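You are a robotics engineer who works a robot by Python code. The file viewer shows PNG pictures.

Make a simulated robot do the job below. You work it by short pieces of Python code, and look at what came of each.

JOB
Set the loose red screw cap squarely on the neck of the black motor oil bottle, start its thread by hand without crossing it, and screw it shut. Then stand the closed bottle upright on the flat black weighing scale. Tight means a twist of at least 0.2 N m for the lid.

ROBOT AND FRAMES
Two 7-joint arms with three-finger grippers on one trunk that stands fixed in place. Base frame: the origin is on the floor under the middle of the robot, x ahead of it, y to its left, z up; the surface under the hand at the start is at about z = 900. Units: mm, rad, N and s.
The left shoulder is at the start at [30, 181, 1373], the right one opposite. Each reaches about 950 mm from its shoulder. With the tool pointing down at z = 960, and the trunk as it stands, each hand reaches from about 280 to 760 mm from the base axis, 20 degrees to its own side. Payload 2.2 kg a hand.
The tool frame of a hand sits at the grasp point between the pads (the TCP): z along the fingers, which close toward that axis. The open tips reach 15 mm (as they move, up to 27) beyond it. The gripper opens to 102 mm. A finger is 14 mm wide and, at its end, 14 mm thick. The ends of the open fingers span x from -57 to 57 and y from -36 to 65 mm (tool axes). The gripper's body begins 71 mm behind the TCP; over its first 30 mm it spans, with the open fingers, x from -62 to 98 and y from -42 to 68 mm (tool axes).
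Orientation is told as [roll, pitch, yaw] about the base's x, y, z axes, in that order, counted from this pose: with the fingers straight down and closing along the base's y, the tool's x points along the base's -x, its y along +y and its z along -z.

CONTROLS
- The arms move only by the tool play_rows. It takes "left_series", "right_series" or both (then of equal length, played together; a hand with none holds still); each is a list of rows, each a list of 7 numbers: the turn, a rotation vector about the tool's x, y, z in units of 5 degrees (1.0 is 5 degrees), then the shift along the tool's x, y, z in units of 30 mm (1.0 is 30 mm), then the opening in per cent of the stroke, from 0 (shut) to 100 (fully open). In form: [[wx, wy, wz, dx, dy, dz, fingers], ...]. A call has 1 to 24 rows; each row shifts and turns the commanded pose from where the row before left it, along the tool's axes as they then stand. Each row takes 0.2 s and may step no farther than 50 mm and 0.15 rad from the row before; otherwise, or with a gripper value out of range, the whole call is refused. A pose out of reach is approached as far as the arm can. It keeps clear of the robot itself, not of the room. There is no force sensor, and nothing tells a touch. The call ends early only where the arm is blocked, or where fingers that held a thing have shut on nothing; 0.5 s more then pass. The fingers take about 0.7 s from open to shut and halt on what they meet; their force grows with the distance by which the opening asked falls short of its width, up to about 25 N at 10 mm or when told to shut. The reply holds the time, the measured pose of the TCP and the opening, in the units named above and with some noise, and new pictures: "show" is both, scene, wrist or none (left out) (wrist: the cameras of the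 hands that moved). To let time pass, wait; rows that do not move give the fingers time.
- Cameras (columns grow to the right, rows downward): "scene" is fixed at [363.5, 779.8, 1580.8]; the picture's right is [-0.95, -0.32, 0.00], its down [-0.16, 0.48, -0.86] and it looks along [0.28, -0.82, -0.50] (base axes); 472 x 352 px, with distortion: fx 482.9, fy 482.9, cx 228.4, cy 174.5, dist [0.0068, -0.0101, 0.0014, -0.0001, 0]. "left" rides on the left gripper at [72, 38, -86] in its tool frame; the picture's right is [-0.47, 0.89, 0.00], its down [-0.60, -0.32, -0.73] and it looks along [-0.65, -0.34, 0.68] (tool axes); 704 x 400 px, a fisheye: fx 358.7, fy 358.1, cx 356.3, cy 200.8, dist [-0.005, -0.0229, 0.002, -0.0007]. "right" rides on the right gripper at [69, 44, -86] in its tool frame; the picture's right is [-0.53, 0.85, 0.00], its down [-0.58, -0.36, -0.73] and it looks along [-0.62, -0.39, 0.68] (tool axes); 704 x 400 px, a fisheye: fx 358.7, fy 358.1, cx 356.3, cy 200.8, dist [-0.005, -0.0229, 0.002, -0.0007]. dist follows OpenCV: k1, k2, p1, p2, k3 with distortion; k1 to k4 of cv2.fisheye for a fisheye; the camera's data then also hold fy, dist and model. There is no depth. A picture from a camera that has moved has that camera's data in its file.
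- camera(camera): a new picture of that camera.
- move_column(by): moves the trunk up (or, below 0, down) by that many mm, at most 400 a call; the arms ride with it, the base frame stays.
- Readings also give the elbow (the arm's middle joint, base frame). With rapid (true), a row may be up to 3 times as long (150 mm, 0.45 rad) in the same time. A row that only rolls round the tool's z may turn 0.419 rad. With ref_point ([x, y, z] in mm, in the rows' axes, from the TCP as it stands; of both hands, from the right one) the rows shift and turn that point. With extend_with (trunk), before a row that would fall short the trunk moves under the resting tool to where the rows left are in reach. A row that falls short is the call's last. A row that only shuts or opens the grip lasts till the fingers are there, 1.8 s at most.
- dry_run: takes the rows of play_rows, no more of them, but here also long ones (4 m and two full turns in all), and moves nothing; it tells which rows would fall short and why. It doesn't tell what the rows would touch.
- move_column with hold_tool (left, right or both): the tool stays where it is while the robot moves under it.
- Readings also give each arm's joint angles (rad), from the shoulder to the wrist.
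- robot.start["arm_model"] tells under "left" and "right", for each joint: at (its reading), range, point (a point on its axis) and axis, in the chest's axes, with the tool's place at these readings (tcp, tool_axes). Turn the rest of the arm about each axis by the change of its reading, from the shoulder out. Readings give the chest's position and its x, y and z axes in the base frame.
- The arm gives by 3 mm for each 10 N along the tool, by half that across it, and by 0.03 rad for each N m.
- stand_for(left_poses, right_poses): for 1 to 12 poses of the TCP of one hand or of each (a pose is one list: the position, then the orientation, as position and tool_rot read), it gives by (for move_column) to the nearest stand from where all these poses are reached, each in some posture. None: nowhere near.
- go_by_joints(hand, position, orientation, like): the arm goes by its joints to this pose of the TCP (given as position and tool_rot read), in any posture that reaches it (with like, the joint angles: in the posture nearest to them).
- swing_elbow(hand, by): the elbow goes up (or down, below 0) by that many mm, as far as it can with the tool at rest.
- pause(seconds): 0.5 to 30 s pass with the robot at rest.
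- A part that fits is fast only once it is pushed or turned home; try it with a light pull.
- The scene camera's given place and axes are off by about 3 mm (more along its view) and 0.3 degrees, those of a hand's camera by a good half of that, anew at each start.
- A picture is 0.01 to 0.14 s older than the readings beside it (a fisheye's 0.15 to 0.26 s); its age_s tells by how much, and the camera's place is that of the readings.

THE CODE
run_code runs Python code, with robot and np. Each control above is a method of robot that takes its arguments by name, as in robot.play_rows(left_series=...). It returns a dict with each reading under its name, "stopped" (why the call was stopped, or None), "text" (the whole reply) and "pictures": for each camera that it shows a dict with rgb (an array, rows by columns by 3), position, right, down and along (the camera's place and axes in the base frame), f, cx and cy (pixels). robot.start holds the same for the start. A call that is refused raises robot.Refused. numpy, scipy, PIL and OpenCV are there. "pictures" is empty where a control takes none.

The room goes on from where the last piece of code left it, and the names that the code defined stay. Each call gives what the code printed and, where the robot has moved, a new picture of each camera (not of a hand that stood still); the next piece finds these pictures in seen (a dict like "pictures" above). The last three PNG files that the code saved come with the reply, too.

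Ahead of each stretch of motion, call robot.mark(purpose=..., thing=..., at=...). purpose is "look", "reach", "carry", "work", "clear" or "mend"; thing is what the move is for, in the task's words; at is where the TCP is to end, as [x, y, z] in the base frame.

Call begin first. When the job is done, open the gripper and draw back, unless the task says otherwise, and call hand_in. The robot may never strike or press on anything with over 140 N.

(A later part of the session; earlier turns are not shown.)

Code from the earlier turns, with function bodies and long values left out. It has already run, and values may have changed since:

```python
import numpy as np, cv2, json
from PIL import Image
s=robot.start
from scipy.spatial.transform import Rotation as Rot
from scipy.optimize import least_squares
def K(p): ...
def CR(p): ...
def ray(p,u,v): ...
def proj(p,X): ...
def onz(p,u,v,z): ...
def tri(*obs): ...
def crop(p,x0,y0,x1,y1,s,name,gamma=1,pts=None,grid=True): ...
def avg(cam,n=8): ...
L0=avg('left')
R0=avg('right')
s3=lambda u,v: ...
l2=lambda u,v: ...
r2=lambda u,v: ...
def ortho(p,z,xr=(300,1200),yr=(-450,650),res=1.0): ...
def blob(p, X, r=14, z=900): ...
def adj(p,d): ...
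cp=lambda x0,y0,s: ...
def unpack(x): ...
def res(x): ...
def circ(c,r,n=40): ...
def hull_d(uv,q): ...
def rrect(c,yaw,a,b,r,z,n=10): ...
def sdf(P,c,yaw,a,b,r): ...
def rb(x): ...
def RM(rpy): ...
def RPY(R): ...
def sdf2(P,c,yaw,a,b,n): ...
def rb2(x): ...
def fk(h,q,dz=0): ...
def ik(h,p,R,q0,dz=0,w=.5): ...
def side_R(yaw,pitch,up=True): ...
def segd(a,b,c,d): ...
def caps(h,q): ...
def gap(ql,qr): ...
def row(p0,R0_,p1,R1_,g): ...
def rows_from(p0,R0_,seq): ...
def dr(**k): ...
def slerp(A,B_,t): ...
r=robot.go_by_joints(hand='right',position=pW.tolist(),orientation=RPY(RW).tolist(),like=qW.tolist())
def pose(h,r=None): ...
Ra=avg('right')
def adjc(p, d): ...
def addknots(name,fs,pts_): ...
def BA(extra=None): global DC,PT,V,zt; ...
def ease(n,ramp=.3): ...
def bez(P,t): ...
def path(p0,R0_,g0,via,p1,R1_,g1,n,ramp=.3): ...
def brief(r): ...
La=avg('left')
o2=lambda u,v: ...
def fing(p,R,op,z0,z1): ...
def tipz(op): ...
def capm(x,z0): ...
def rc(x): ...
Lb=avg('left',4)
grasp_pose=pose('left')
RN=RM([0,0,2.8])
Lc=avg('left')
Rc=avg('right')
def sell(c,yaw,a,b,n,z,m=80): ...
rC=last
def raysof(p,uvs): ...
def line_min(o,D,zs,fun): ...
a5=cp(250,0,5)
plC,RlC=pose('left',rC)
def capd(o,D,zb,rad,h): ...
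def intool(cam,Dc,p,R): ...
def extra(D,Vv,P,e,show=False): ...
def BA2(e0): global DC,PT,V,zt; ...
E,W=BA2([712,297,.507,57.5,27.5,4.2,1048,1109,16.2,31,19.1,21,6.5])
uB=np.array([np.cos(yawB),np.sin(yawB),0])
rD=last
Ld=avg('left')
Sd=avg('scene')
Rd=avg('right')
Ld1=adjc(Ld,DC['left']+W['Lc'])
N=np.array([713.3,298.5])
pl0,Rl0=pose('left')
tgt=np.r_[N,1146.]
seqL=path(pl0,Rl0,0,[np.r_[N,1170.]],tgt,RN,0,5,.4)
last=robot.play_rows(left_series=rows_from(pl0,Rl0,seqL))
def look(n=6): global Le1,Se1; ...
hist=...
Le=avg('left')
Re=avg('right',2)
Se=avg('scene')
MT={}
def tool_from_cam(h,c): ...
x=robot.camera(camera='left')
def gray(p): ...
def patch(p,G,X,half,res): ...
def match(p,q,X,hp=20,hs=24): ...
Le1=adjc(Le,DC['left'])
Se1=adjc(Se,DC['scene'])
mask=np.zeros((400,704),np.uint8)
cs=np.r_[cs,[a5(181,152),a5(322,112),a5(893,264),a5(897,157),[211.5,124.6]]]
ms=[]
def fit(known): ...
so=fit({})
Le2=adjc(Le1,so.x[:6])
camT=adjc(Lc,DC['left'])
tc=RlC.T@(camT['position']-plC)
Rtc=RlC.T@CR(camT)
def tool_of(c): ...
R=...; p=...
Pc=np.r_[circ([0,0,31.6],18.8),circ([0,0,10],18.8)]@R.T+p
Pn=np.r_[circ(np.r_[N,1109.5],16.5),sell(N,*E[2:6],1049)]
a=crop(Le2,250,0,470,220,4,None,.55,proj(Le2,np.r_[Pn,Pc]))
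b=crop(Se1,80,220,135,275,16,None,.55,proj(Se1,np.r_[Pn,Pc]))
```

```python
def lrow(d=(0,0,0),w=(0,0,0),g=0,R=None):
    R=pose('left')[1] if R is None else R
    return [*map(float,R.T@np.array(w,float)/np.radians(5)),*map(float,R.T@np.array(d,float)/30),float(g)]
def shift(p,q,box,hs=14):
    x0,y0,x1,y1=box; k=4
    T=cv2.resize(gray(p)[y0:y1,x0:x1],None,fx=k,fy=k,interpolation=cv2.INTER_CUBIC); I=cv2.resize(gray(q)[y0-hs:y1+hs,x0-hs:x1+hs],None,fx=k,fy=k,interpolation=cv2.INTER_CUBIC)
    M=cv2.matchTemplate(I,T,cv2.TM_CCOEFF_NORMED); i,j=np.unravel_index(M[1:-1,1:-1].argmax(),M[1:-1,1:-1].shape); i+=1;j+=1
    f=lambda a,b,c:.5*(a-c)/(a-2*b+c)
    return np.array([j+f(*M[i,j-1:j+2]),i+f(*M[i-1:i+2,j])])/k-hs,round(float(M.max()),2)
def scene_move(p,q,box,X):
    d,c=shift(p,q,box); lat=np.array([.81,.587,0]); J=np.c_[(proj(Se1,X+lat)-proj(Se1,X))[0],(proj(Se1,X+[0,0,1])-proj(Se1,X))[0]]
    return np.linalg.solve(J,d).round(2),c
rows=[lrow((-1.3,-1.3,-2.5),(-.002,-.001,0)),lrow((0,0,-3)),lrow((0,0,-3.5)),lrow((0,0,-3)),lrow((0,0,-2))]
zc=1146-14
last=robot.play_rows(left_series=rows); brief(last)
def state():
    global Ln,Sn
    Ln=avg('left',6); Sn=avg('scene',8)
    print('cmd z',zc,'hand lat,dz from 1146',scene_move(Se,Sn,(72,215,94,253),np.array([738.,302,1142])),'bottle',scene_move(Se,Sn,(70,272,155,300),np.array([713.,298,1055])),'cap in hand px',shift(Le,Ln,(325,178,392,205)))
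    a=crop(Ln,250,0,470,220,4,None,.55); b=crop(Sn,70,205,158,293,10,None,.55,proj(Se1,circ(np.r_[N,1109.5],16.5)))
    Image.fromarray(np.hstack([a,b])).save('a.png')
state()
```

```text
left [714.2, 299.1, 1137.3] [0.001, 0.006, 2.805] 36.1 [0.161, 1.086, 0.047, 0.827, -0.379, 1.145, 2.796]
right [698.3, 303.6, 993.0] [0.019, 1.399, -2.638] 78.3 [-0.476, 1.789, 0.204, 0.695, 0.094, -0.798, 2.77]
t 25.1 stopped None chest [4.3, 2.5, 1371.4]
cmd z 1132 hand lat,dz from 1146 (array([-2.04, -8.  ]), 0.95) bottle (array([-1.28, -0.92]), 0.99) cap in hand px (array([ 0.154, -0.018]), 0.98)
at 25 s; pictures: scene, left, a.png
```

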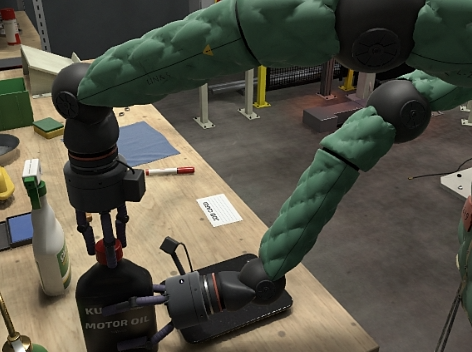

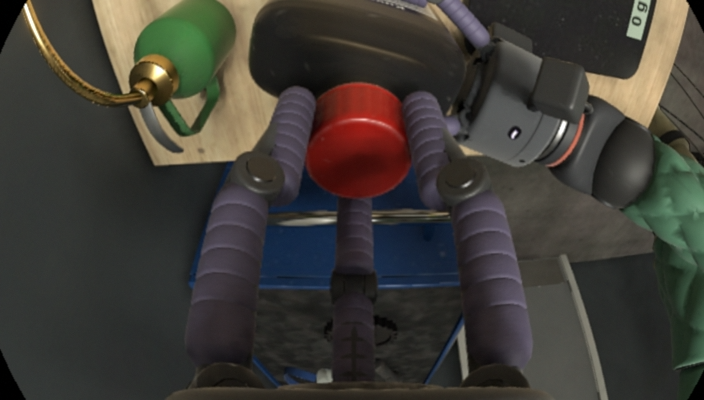

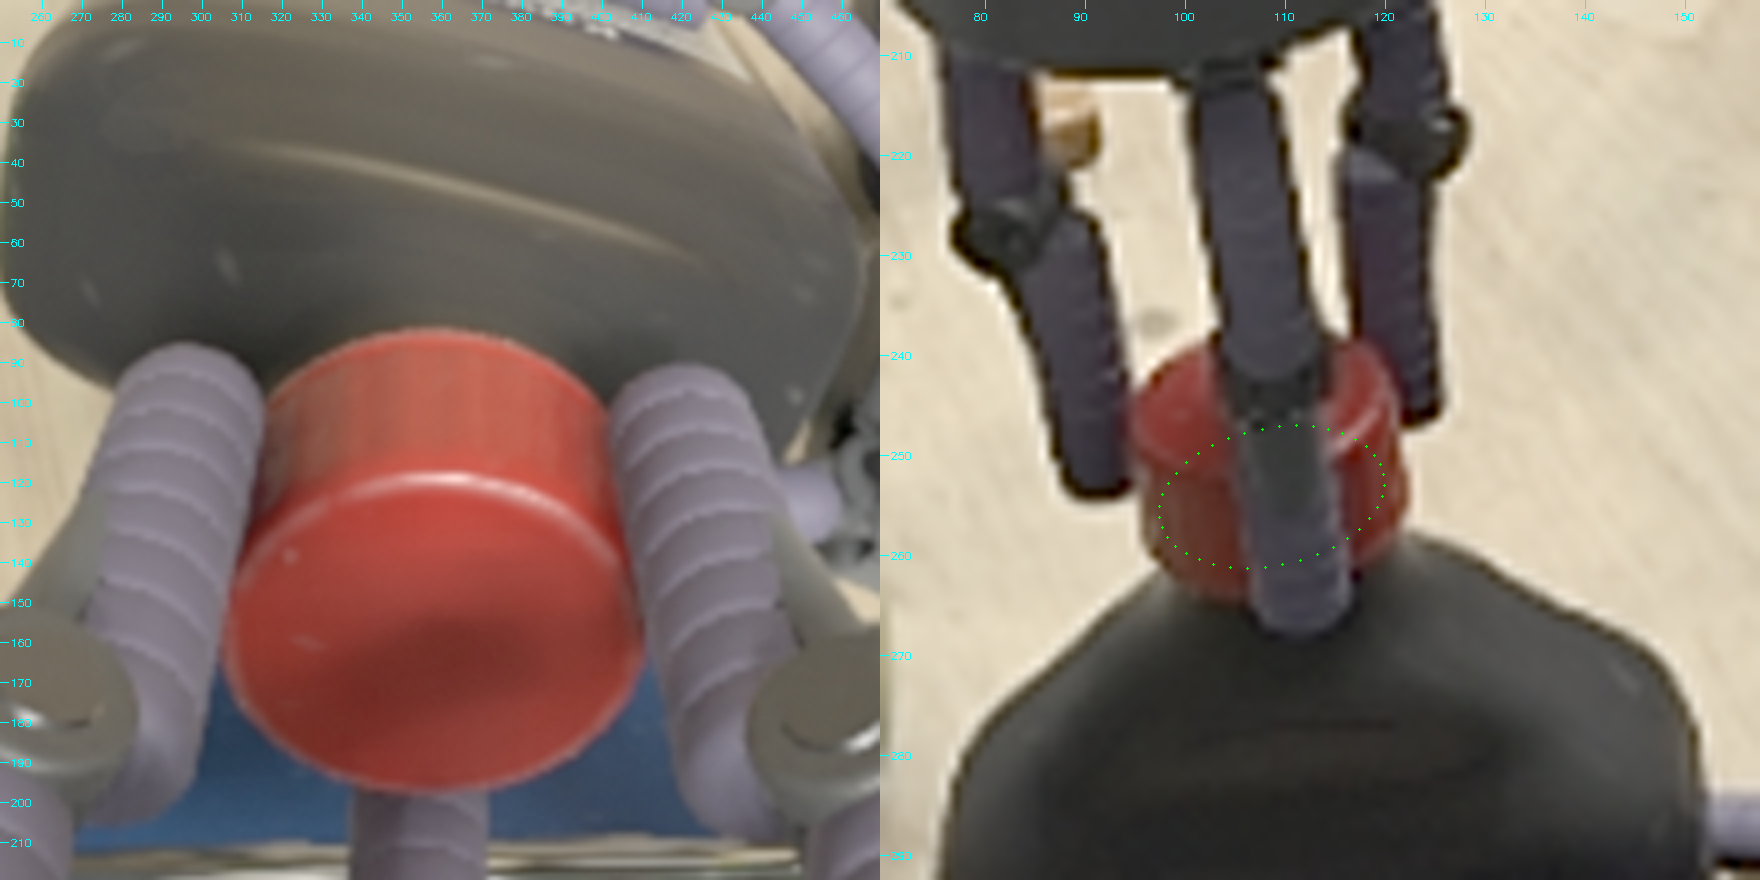

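```python
state()
Rn=avg('right',6)
print('text MOTOR',shift(Se,Sn,(84,316,150,332),6),'KU',shift(Se,Sn,(74,300,100,316),6),'shoulderL',shift(Se,Sn,(72,268,92,292),6),'shoulderR',shift(Se,Sn,(132,258,156,282),6))
print('right hand',shift(Se,Sn,(172,268,225,330),6),'right cam',shift(Se,Sn,(155,232,180,256),6),'static',shift(Se,Sn,(195,190,245,230),6))
print('right cam: bottle',shift(Rd,Rn,(280,230,430,320),10),'knot',shift(Rd,Rn,(575,200,612,240),10),'spray',shift(Rd,Rn,(565,10,660,35),10))
print('left body',shift(Se,Sn,(60,150,145,205),10),'finger R',shift(Se,Sn,(113,207,130,230),10),'finger L',shift(Se,Sn,(72,222,92,254),10),'cap',shift(Se,Sn,(90,230,124,256),10))
Ln1=adjc(Ln,DC['left'])
m2=[]
for (c,uv,_,_),z in zip(ms,so.x[6:]):
    if z<925 or c[0]<235:
        X=onz(Le2,*uv,z); u2,sc_=match(Le2,Ln1,X)
        if sc_>.95: m2.append((X,u2))
s2=least_squares(lambda x:np.r_[np.ravel([(proj(adjc(Ln1,x),X)[0]-u)/.2 for X,u in m2]),x/[2,2,2,.003,.003,.003]],np.zeros(6),loss='soft_l1',x_scale='jac')
Ln2=adjc(Ln1,s2.x); p,R=tool_of(Ln2); print(len(m2),np.median(np.abs(s2.fun)),p,RPY(R),'cap',p+31.6*R[:,2])
a4=cp(250,0,4)
for a,z in[((105,259),1057),((238,232),1075),((788,361),1057),((793,262),1057)]:
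    X=onz(Le2,*a4(*a),z); u2,sc_=match(Le2,Ln2,X,hp=14); print(X.round(1),(onz(Ln2,*u2,z)-X).round(2) if u2 is not None else None,sc_)
Image.fromarray(np.hstack([crop(q,80,225,140,285,10,None,.45) for q in(Sd,Se,Sn)])).save('b.png')
```

```text
cmd z 1132 hand lat,dz from 1146 (array([-2.04, -8.  ]), 0.95) bottle (array([-1.28, -0.92]), 0.99) cap in hand px (array([ 0.154, -0.015]), 0.98)
text MOTOR (array([0.904, 0.259]), 0.98) KU (array([0.936, 0.304]), 1.0) shoulderL (array([0.98 , 0.256]), 1.0) shoulderR (array([0.877, 0.364]), 1.0)
right hand (array([0.755, 0.122]), 0.99) right cam (array([0.785, 0.227]), 1.0) static (array([-0.,  0.]), 1.0)
right cam: bottle (array([0.23 , 0.197]), 1.0) knot (array([-0.178, -0.008]), 1.0) spray (array([ 0.058, -0.218]), 1.0)
left body (array([2.53 , 5.207]), 0.98) finger R (array([2.005, 4.41 ]), 0.98) finger L (array([2.227, 4.052]), 0.99) cap (array([2.119, 4.063]), 0.96)
18 0.4334662025282441 [ 713.598  298.104 1138.078] [-0.002  0.008  2.807] cap [ 713.852  298.081 1106.479]
[ 746.4  328.8 1057. ] [-0.85 -0.26  0.  ] 0.9646665
[ 738.9  306.6 1075. ] [-0.8  -0.45  0.  ] 0.9846192
[ 668.   276.6 1057. ] [-0.72 -0.54  0.  ] 0.9811682
[ 679.7  266.2 1057. ] [-0.72 -0.57  0.  ] 0.96123135
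at 25 s; pictures: a.png, b.png
```

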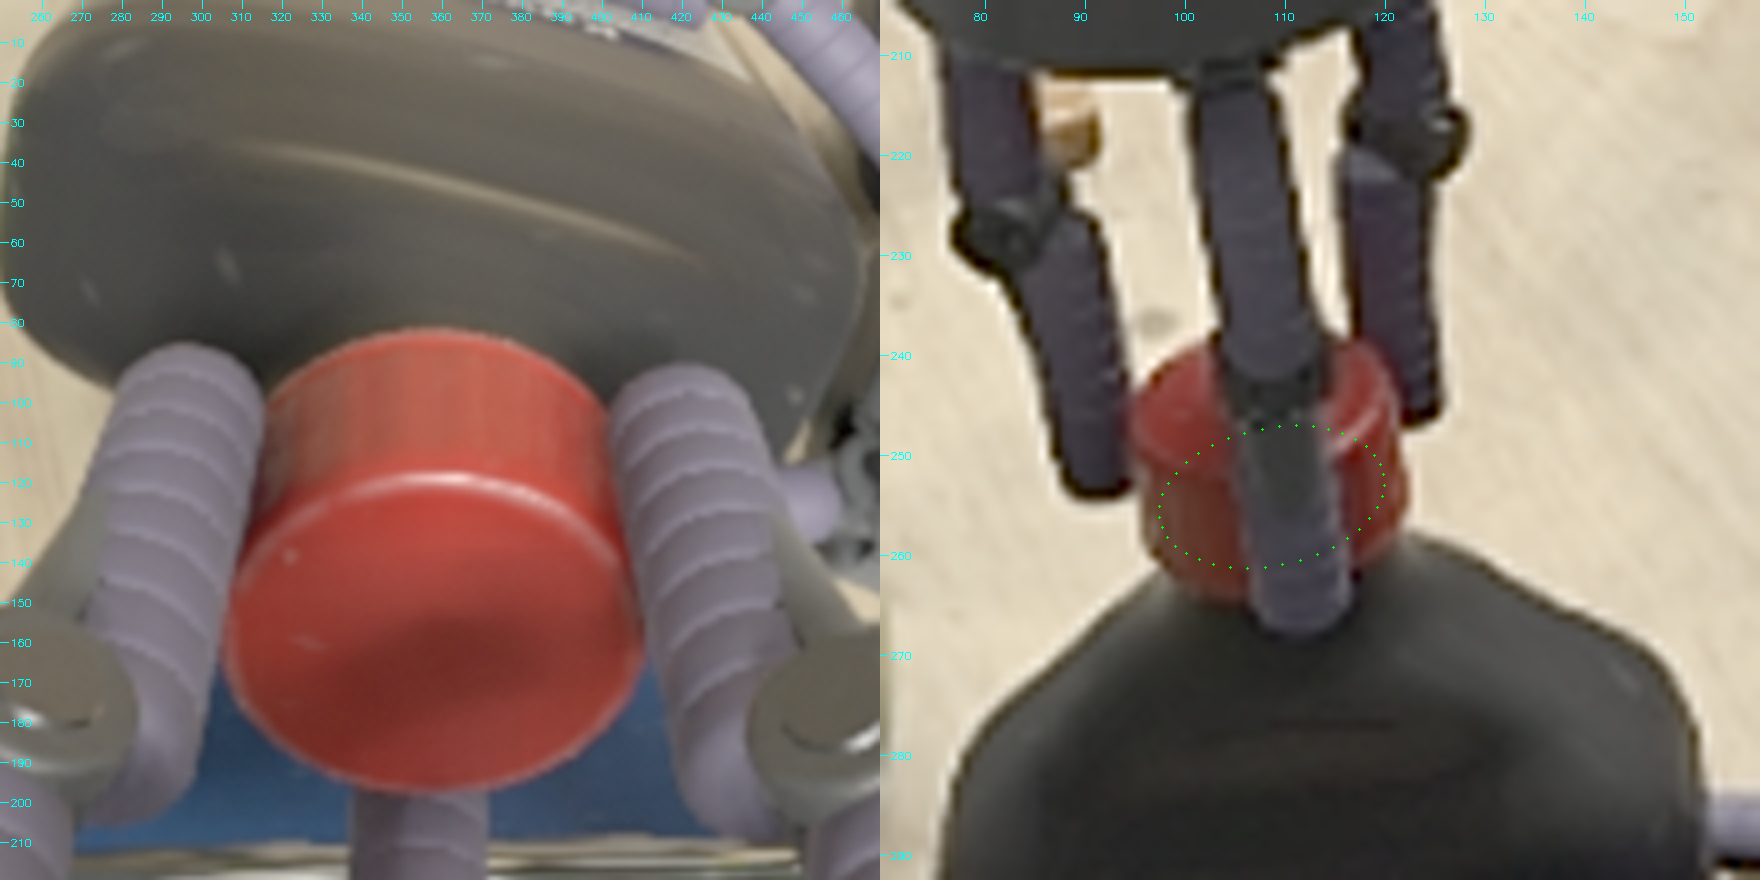

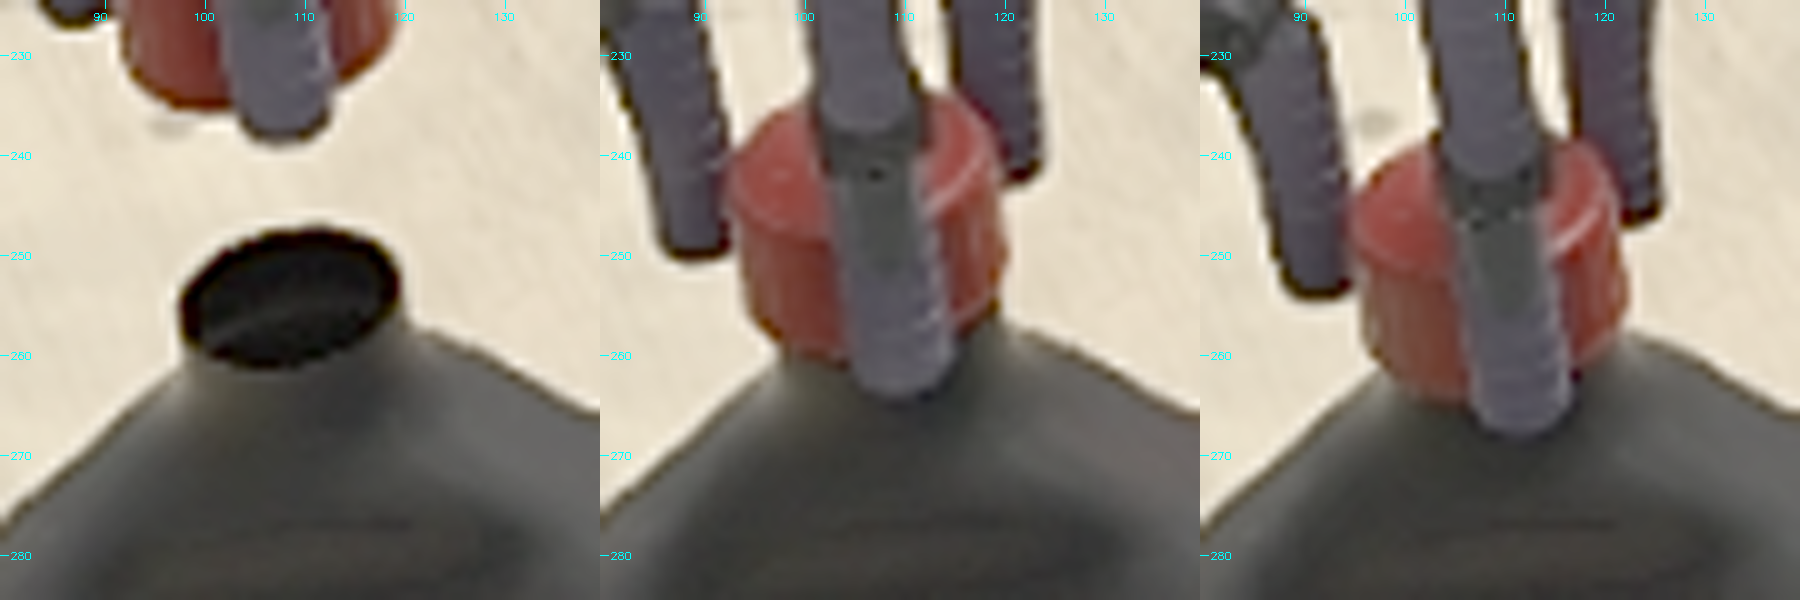

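```python
def edge_pts(p,segs):
    G=p['rgb'][:,:,1].astype(np.float32); out=[]
    for (a,b) in segs:
        t=np.linspace(0,1,200); Q=(np.array(a)[None]*(1-t[:,None])+np.array(b)[None]*t[:,None]).astype(np.float32)
        g=cv2.remap(G,Q[:,0][None],Q[:,1][None],cv2.INTER_LINEAR)[0]; th=(g[:20].mean()+g[-20:].mean())/2; i=np.argmax(g<th); out.append(Q[i])
    return np.array(out)
eL=edge_pts(Sn,[((93.5+.2*(y-255),y),(99+.2*(y-255),y)) for y in(255,256,257,258,259)]); eR=edge_pts(Sn,[((125.5,y),(119.5,y)) for y in(249,250,251,252,253,254)])
nL=edge_pts(Sd,[((94,y),(101,y)) for y in(254,255,256,257,258,259)]); nR=edge_pts(Sd,[((124,y),(116,y)) for y in(251,252,253,254,255)])
def fitcyl(pts,z0,z1):
    D=np.array([ray(Se1,*q)[1] for q in pts]); lat=np.array([.81,.587])
    f=lambda x:line_min(Se1['position'],D,np.linspace(z0,z1,100),lambda P:np.linalg.norm(P[...,:2]-(N+x[0]*lat),axis=-1)-x[1])
    o=least_squares(f,[0,18]); return o.x,np.abs(o.fun).max().round(2)
print('cap',fitcyl(np.r_[eL,eR],1106,1126),'neck before',fitcyl(np.r_[nL,nR],1098,1109.5),'neck now',fitcyl(np.r_[nL,nR]+[.93,.3],1098,1109.5))
# shoulder profile in the bottle's long plane
def plane_view(p,res=.15):
    us=np.arange(70,-70,-res); zs=np.arange(1140,1030,-res); U,Z=np.meshgrid(us,zs)
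    P=np.r_[N,0]+U.ravel()[:,None]*uB+Z.ravel()[:,None]*np.array([0,0,1]); uv=proj(p,P).astype(np.float32)
    im=cv2.remap(p['rgb'].astype(np.float32),uv[:,0].reshape(U.shape),uv[:,1].reshape(U.shape),cv2.INTER_CUBIC).clip(0,255); im=(255*(im/255)**.45).astype(np.uint8)
    for z in range(1040,1140,10): cv2.putText(im,'- %d'%z,(0,int((1140-z)/res)+4),0,.4,(0,255,255)); cv2.drawMarker(im,(int(70/res),int((1140-z)/res)),(0,255,255),0,7)
    return im
Image.fromarray(np.hstack([plane_view(V['S']),plane_view(V['Ra'])])).save('a.png')
print(last['chest axes'],rD['chest axes'],rC['chest axes'])
```

```text
cap (array([-0.244, 19.49 ]), np.float64(0.38)) neck before (array([ 0.334, 16.516]), np.float64(0.12)) neck now (array([-0.964, 16.476]), np.float64(0.23))
[[1.0, 0.0, -0.0038], [0.0, 1.0, -0.0017], [0.0038, 0.0017, 1.0]] [[1.0, 0.0, -0.0044], [0.0, 1.0, -0.002], [0.0044, 0.002, 1.0]] [[1.0, 0.0, -0.0041], [0.0, 1.0, -0.0017], [0.0041, 0.0017, 1.0]]
at 25 s; pictures: a.png
```

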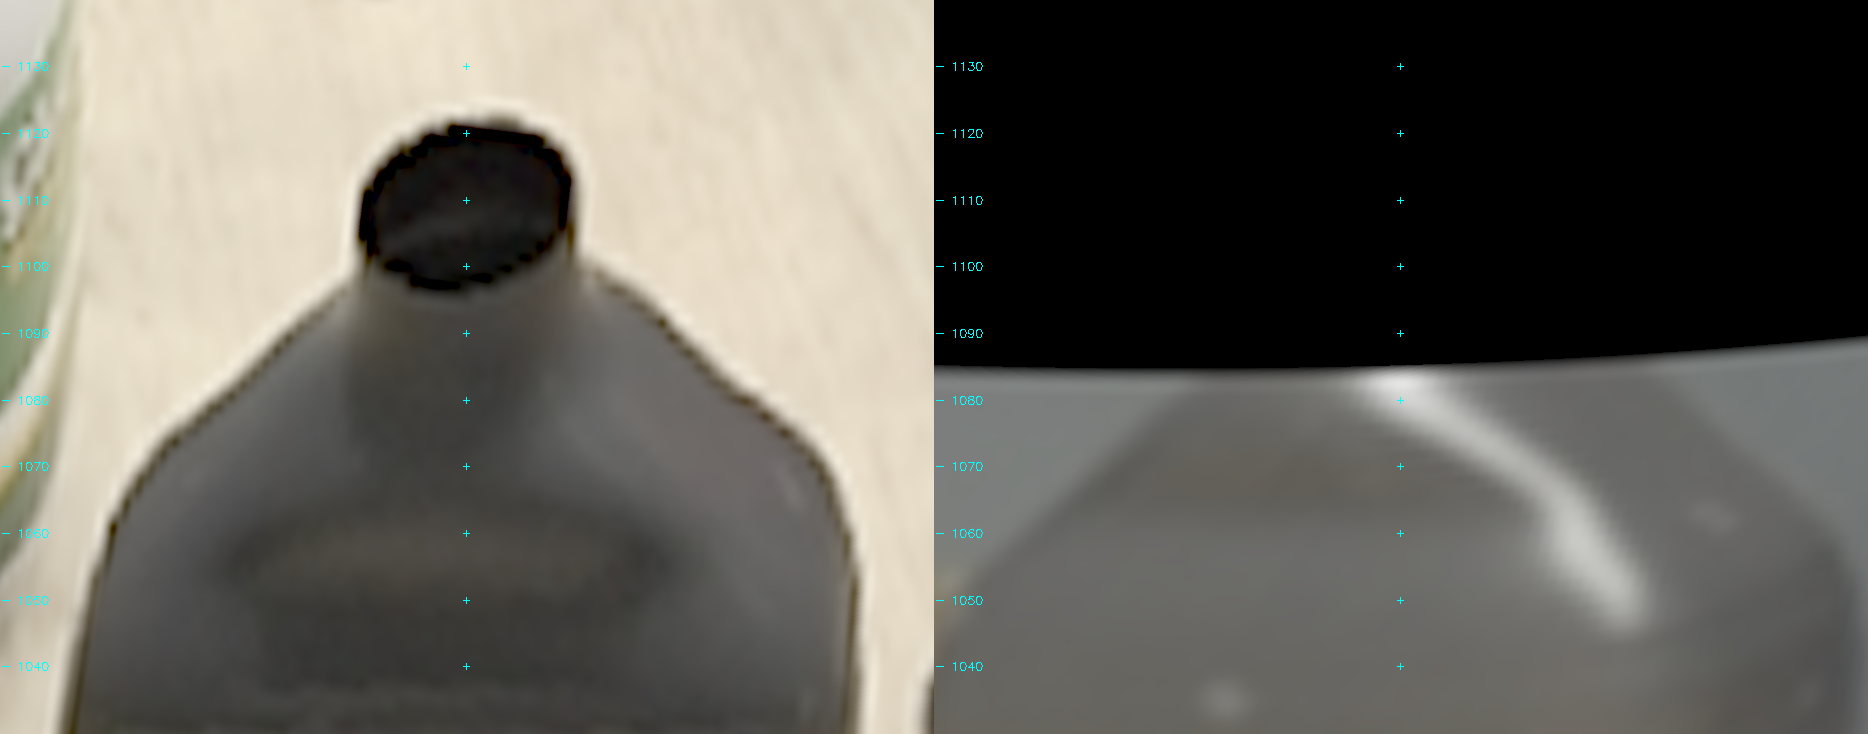

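```python
robot.mark(purpose='work',thing='red screw cap',at=[712.6,298.4,1135.])
rows=[lrow((-.4,0,1.6),(0,-.002,.04)),lrow((-.3,0,1.4),(0,-.001,.04)),lrow((0,0,0),(0,0,.04))]
zc+=3
last=robot.play_rows(left_series=rows); brief(last)
Sp=Sn; state()
def pnp():
    global Ln2
    Ln1=adjc(Ln,DC['left']); m2=[]
    for (c,uv,_,_),z in zip(ms,so.x[6:]):
        if z<925 or c[0]<235:
            X=onz(Le2,*uv,z); u2,sc_=match(Le2,Ln1,X)
            if sc_>.95: m2.append((X,u2))
    s2=least_squares(lambda x:np.r_[np.ravel([(proj(adjc(Ln1,x),X)[0]-u)/.2 for X,u in m2]),x/[1.2,1.2,1.2,.002,.002,.002]],np.zeros(6),loss='soft_l1',x_scale='jac')
    Ln2=adjc(Ln1,s2.x); p,R=tool_of(Ln2); print(len(m2),np.median(np.abs(s2.fun)).round(2),p,RPY(R),'cap',p+31.6*R[:,2])
pnp()
print('wrist',scene_move(Se,Sn,(55,105,125,165),np.array([713.,298,1290])),'before',scene_move(Se,Sp,(55,105,125,165),np.array([713.,298,1290])))
```

```text
left [713.8, 299.0, 1137.4] [0.0, 0.008, 2.901] 36.1 [0.159, 1.073, 0.056, 0.836, -0.382, 1.136, 2.896]
right [698.3, 303.6, 993.1] [0.007, 1.398, -2.629] 78.3 [-0.468, 1.782, 0.208, 0.702, 0.056, -0.796, 2.793]
t 26.4 stopped None chest [5.2, 2.6, 1371.3]
cmd z 1135 hand lat,dz from 1146 (array([-1.46, -9.96]), 0.95) bottle (array([-1.19, -0.34]), 0.99) cap in hand px (array([-0.266, -0.662]), 0.92)
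18 0.7 [ 713.042  298.374 1137.812] [-0.004  0.01   2.9  ] cap [ 713.378  298.434 1106.214]
wrist (array([-3.89, -8.32]), 0.96) before (array([-2.78, -8.72]), 0.97)
at 26 s; pictures: scene, left, a.png
```

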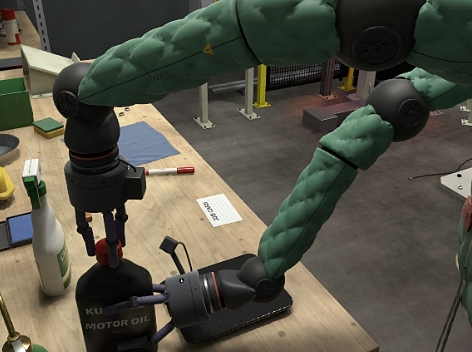

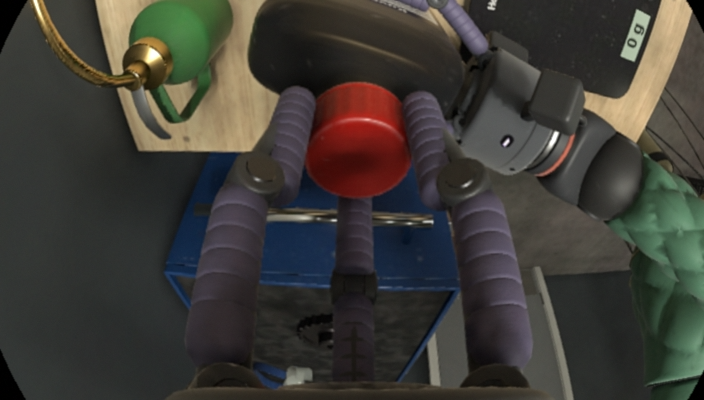

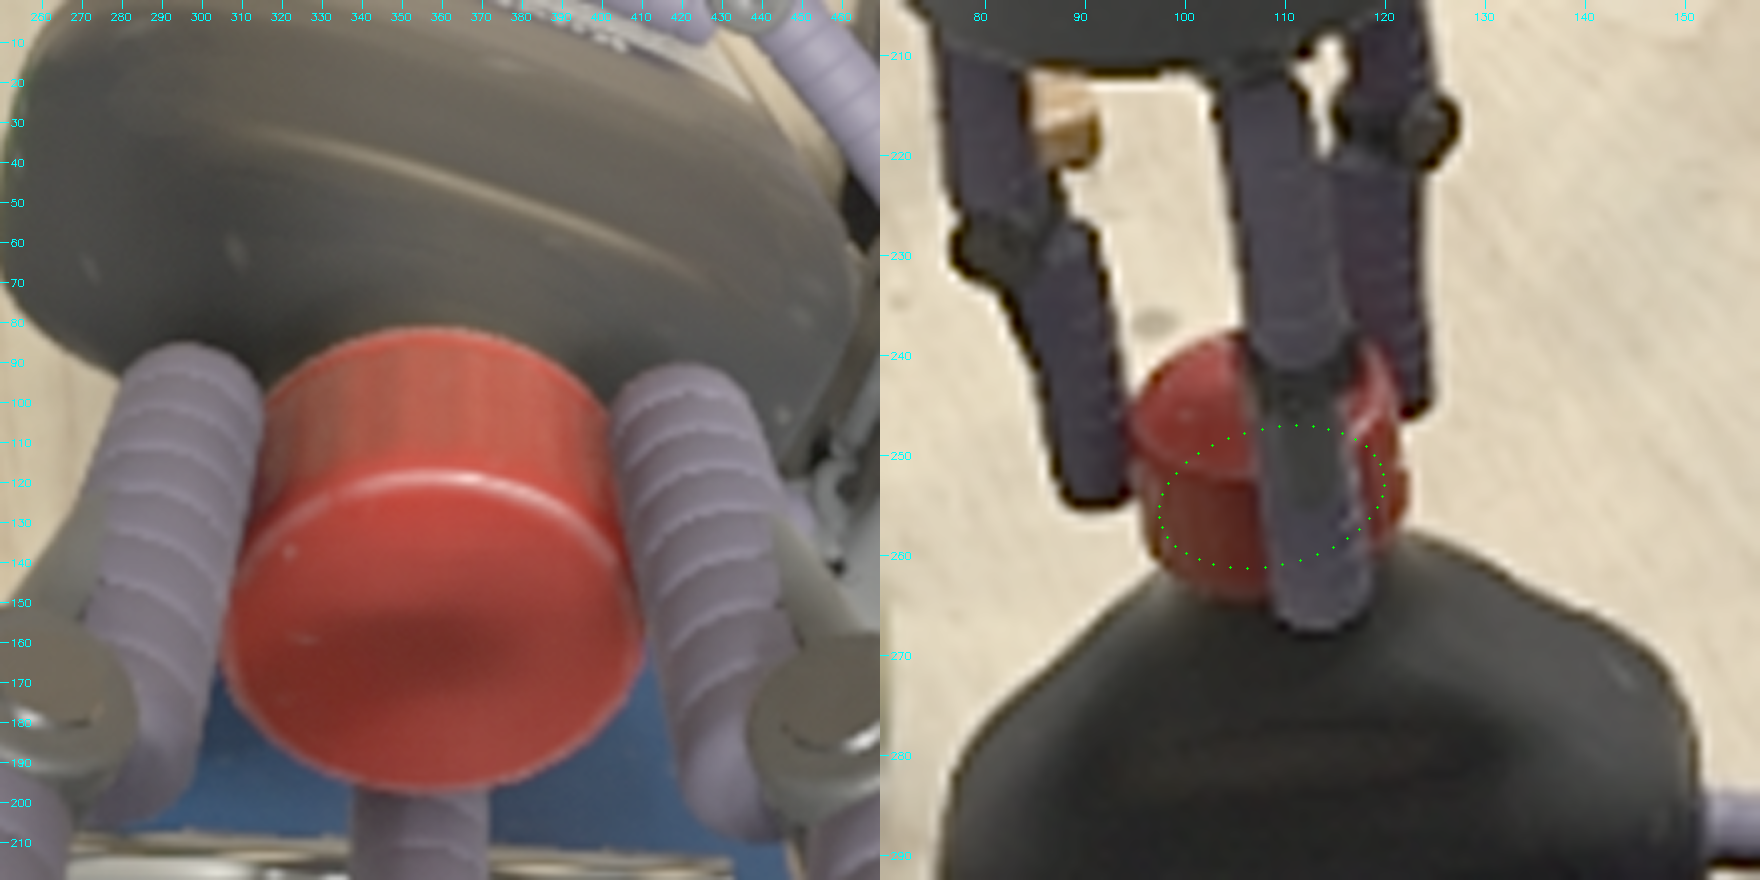

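```python
yawc=2.805+.12; RrD=pose('right',rD)[1]; log=[]
def capspot(p):
    G=cv2.GaussianBlur(p['rgb'][:,:,1].astype(np.float32),(0,0),1.0); G=G-cv2.GaussianBlur(G,(0,0),3.5); return G
def turn(da,dz,n,d=(0,0)):
    global yawc,zc,last,Ln,Sn,Rn
    w=np.ones(n); 
    if n>3: w[0]=w[-1]=.6
    w/=w.sum(); rows=[]; y=yawc
    for k in w:
        v=RM([0,0,y]).T@np.array([d[0]*k,d[1]*k,0]); rows.append([0,0,float(da*k/np.radians(5)),float(v[0]/30),float(v[1]/30),float(dz*k/30),0]); y-=da*k
    last=robot.play_rows(left_series=rows); yawc-=da; zc-=dz; report()
def report():
    global Ln,Sn,Rn
    brief(last); Ln=avg('left',6); Sn=avg('scene',8); Rn=avg('right',3)
    lag=(last['left_tool_rot'][2]-yawc+np.pi)%(2*np.pi)-np.pi
    print('cmd yaw %.3f z %.1f lag %.3f'%(yawc,zc,lag),'right rot',Rot.from_matrix(pose('right')[1]@RrD.T).as_rotvec())
    print('wrist lat,dz',scene_move(Se,Sn,(55,105,125,150),np.array([713.,298,1290])),'bottle px L,R,text',shift(Se,Sn,(72,275,92,298),6),shift(Se,Sn,(138,264,156,286),6),shift(Se,Sn,(84,316,150,332),6),'bottle in right',shift(Rd,Rn,(280,230,430,320),10))
    a=crop(Ln,250,0,470,220,4,None,.55); b=crop(Sn,70,205,158,293,10,None,.55,proj(Se1,circ(np.r_[N,1109.5],16.5)))
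    Image.fromarray(np.hstack([a,b])).save('a.png'); log.append((yawc,zc,last,Ln,Sn,Rn))
robot.mark(purpose='work',thing='red screw cap',at=[712.6,298.4,1133.])
turn(.8,.4,5)
```

```text
left [714.4, 299.0, 1136.9] [-0.002, 0.008, 2.129] 36.1 [0.161, 1.082, 0.042, 0.838, -0.375, 1.138, 2.119]
right [698.8, 303.5, 993.1] [0.019, 1.401, -2.64] 78.3 [-0.476, 1.787, 0.206, 0.695, 0.094, -0.801, 2.77]
t 28.0 stopped None chest [5.4, 2.6, 1371.3]
cmd yaw 2.125 z 1134.6 lag 0.004 right rot [ 0.001 -0.005 -0.003]
wrist lat,dz (array([-2.82, -9.48]), 0.93) bottle px L,R,text (array([0.764, 0.056]), 1.0) (array([0.793, 0.177]), 1.0) (array([0.619, 0.096]), 0.98) bottle in right (array([0.296, 0.276]), 1.0)
at 28 s; pictures: scene, left, a.png
```

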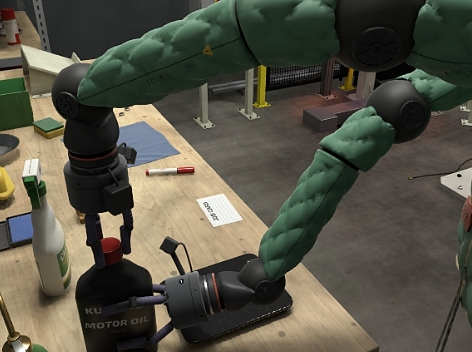

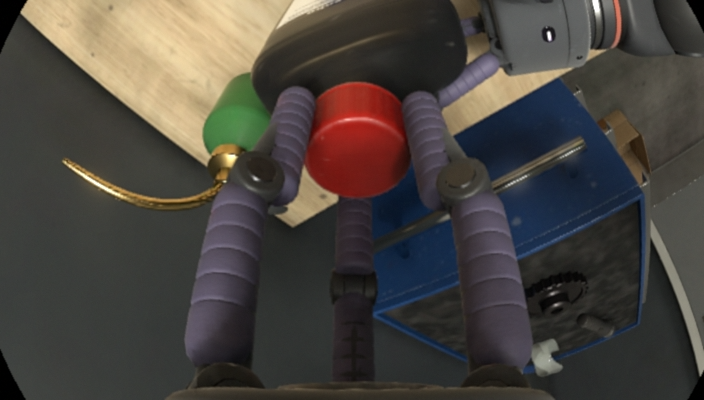

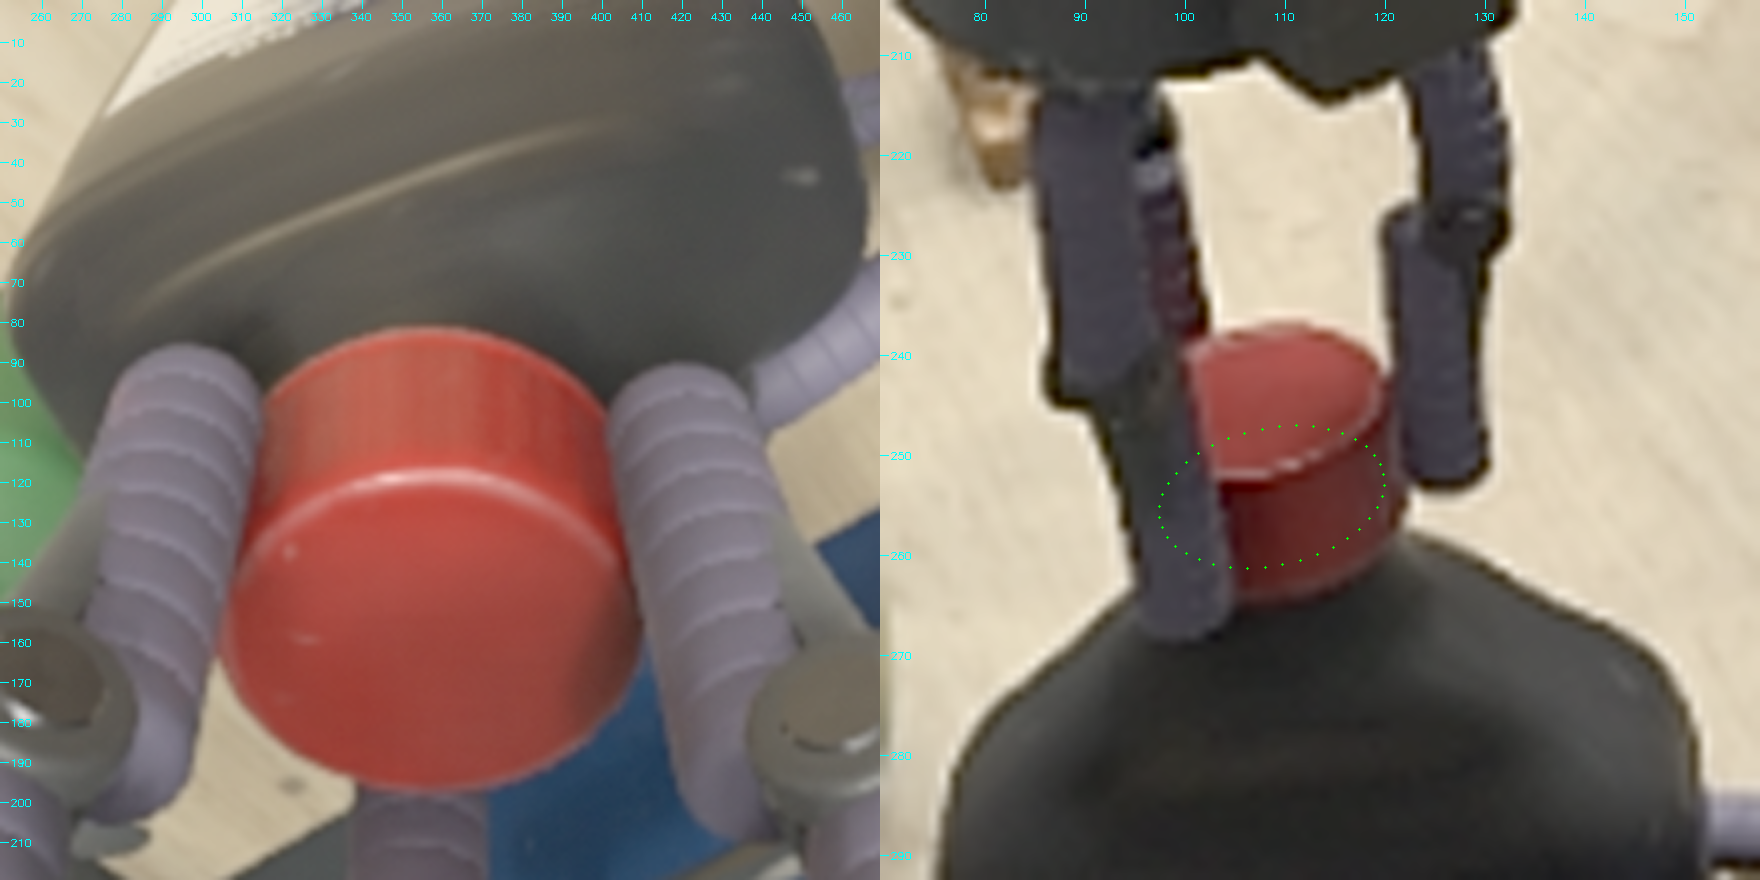

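```python
def caprot(p,q):
    # turn of the cap in the fingers, from the marks on its top
    rr=np.arange(7,16.5,.15); aa=np.radians(np.arange(0,360,.5)); Rr_,A=np.meshgrid(rr,aa,indexing='ij')
    P=np.c_[(Rr_*np.cos(A)).ravel(),(Rr_*np.sin(A)).ravel(),np.full(A.size,8.2)]@RlC.T+plC; uv=proj(camT,P).astype(np.float32)
    f=lambda x:cv2.remap(capspot(x),uv[:,0].reshape(A.shape),uv[:,1].reshape(A.shape),cv2.INTER_LINEAR).clip(0,4)
    a,b=f(p),f(q); a-=a.mean(1,keepdims=True); b-=b.mean(1,keepdims=True)
    c=np.fft.irfft(np.fft.rfft(b)*np.conj(np.fft.rfft(a))).sum(0)/np.sqrt((a*a).sum()*(b*b).sum()); i=c.argmax()
    return round(float((aa[i]+np.pi)%(2*np.pi)-np.pi),3),round(float(c[i]),2)
print(caprot(Le,Ln),caprot(Lc,Ln))
def turn(da,dz,n,g,d=(0,0)):
    global yawc,zc,last
    w=np.ones(n)
    if n>3: w[0]=w[-1]=.6
    w/=w.sum(); rows=[]; y=yawc
    for k in w:
        v=RM([0,0,y]).T@np.array([d[0]*k,d[1]*k,0]); rows.append([0,0,float(da*k/np.radians(5)),float(v[0]/30),float(v[1]/30),float(dz*k/30),g]); y-=da*k
    last=robot.play_rows(left_series=rows); yawc-=da; zc-=dz
    lag=(last['left_tool_rot'][2]-yawc+np.pi)%(2*np.pi)-np.pi; ry=Rot.from_matrix(pose('right')[1]@RrD.T).as_rotvec()[2]
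    print('yaw %.2f zc %.1f'%(yawc,zc),last['left_position'],'lag %.3f right %.3f'%(lag,ry),last['left_opening'],last['stopped']); return lag,ry
Lref=Ln
turn(1.9,1.1,7,32); report(); print('slip',caprot(Lref,Ln))
```

```text
(0.026, 0.78) (0.026, 0.75)
yaw 0.23 zc 1133.5 [712.3, 298.2, 1136.2] lag 0.009 right -0.002 36.1 None
left [712.3, 298.2, 1136.2] [-0.01, -0.007, 0.234] 36.1 [0.162, 1.089, 0.021, 0.862, -0.375, 1.127, 0.225]
right [698.6, 303.8, 993.2] [0.047, 1.404, -2.611] 78.3 [-0.476, 1.791, 0.204, 0.693, 0.093, -0.805, 2.766]
t 29.9 stopped None chest [5.3, 2.6, 1371.3]
cmd yaw 0.225 z 1133.5 lag 0.009 right rot [-0.001 -0.01  -0.002]
wrist lat,dz (array([ -3.32, -11.25]), 0.95) bottle px L,R,text (array([0.767, 0.242]), 1.0) (array([0.954, 0.454]), 1.0) (array([0.615, 0.221]), 0.97) bottle in right (array([0.272, 0.268]), 1.0)
slip (0.0, 0.34)
at 30 s; pictures: scene, left, a.png
```

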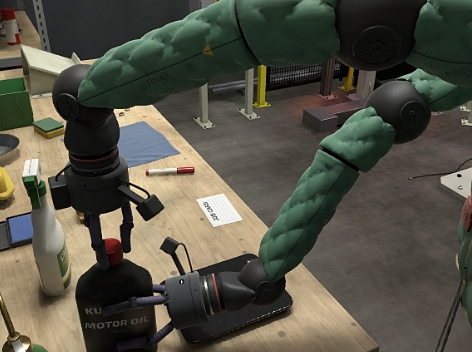

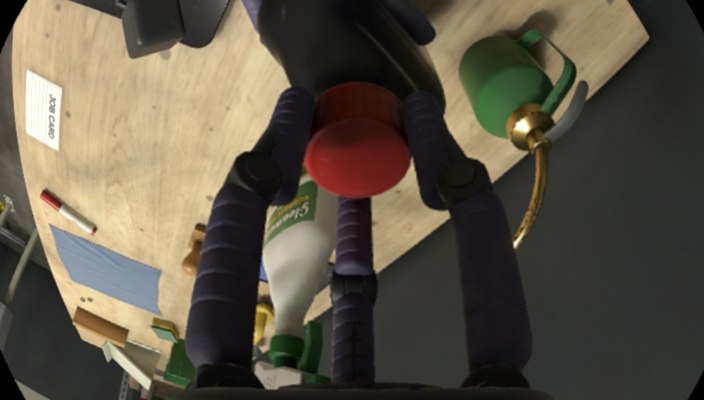

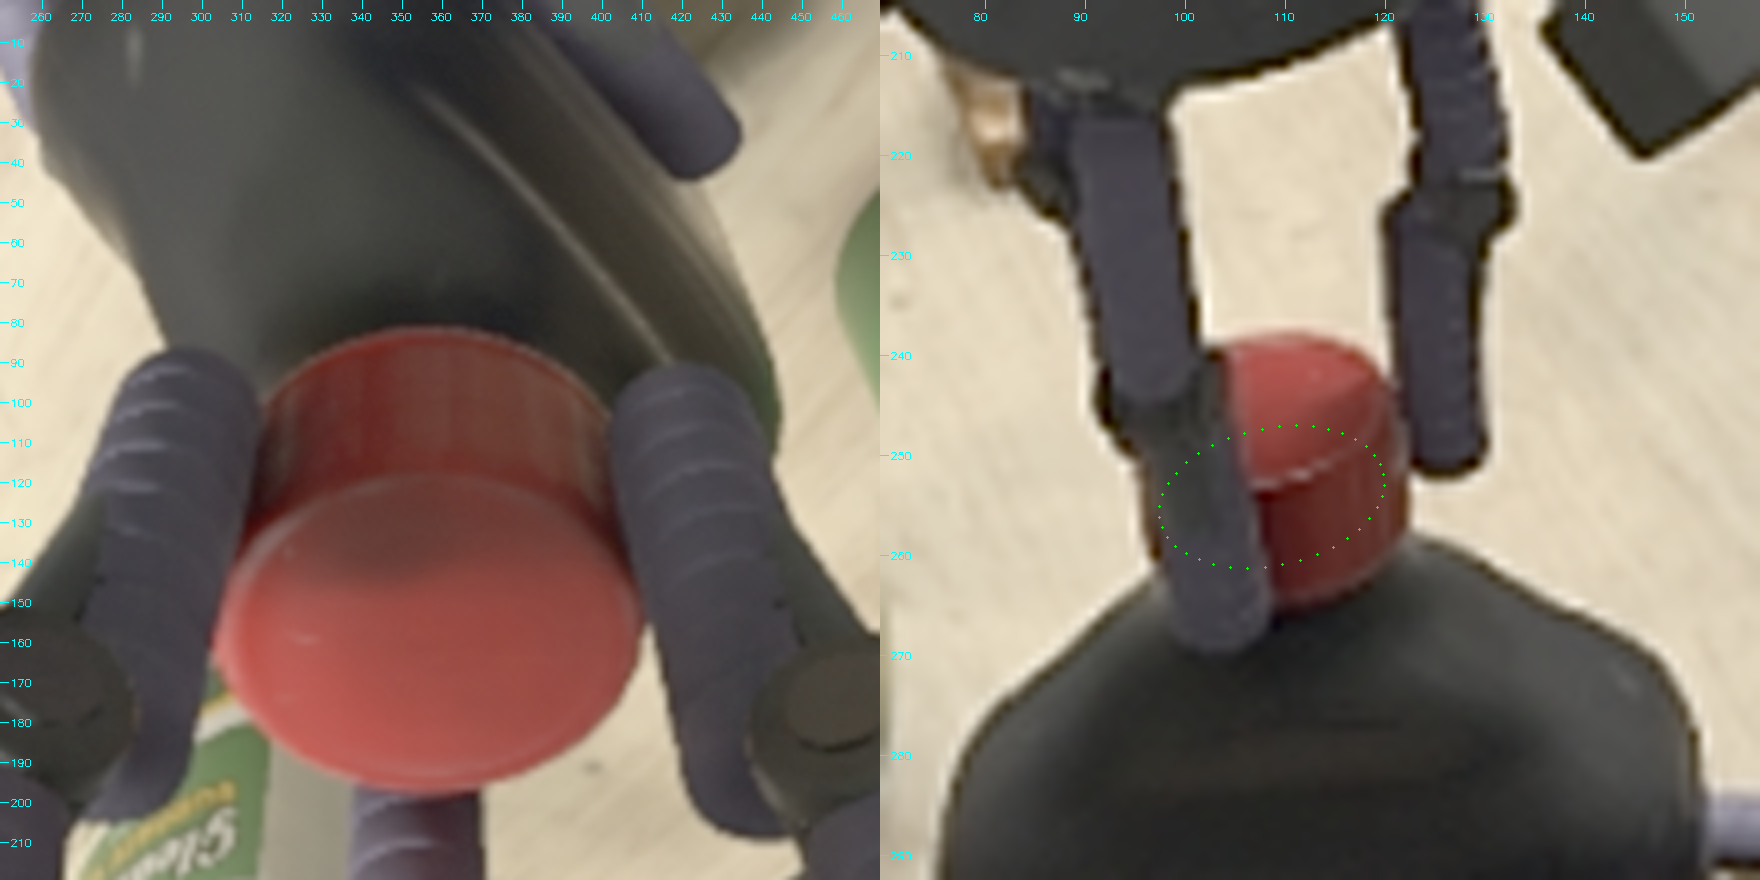

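```python
for da,n in[(1.3,5),(.8,3),(.5,2),(.4,2)]:
    lag,ry=turn(da,da*.45,n,32)
    sl=caprot(Lref,avg('left',4)); print('slip',sl)
    if lag>.018 or ry<-.011 or abs(sl[0])>.04 or last['stopped']: break
report()
```

```text
yaw -1.07 zc 1132.9 [713.6, 298.0, 1134.7] lag 0.003 right -0.002 36.1 None
slip (-2.129, 0.11)
left [713.6, 298.0, 1134.7] [0.001, -0.008, -1.072] 36.1 [0.162, 1.103, 0.002, 0.862, -0.377, 1.134, -1.082]
right [698.8, 303.7, 993.1] [0.044, 1.402, -2.614] 78.3 [-0.476, 1.789, 0.204, 0.695, 0.094, -0.801, 2.765]
t 31.5 stopped None chest [5.4, 2.6, 1371.3]
cmd yaw -1.075 z 1132.9 lag 0.003 right rot [-0.002 -0.008 -0.002]
wrist lat,dz (array([ -2.56, -11.62]), 0.95) bottle px L,R,text (array([0.729, 0.024]), 1.0) (array([0.676, 0.338]), 1.0) (array([0.523, 0.207]), 0.97) bottle in right (array([0.299, 0.276]), 1.0)
at 32 s; pictures: scene, left, a.png
```

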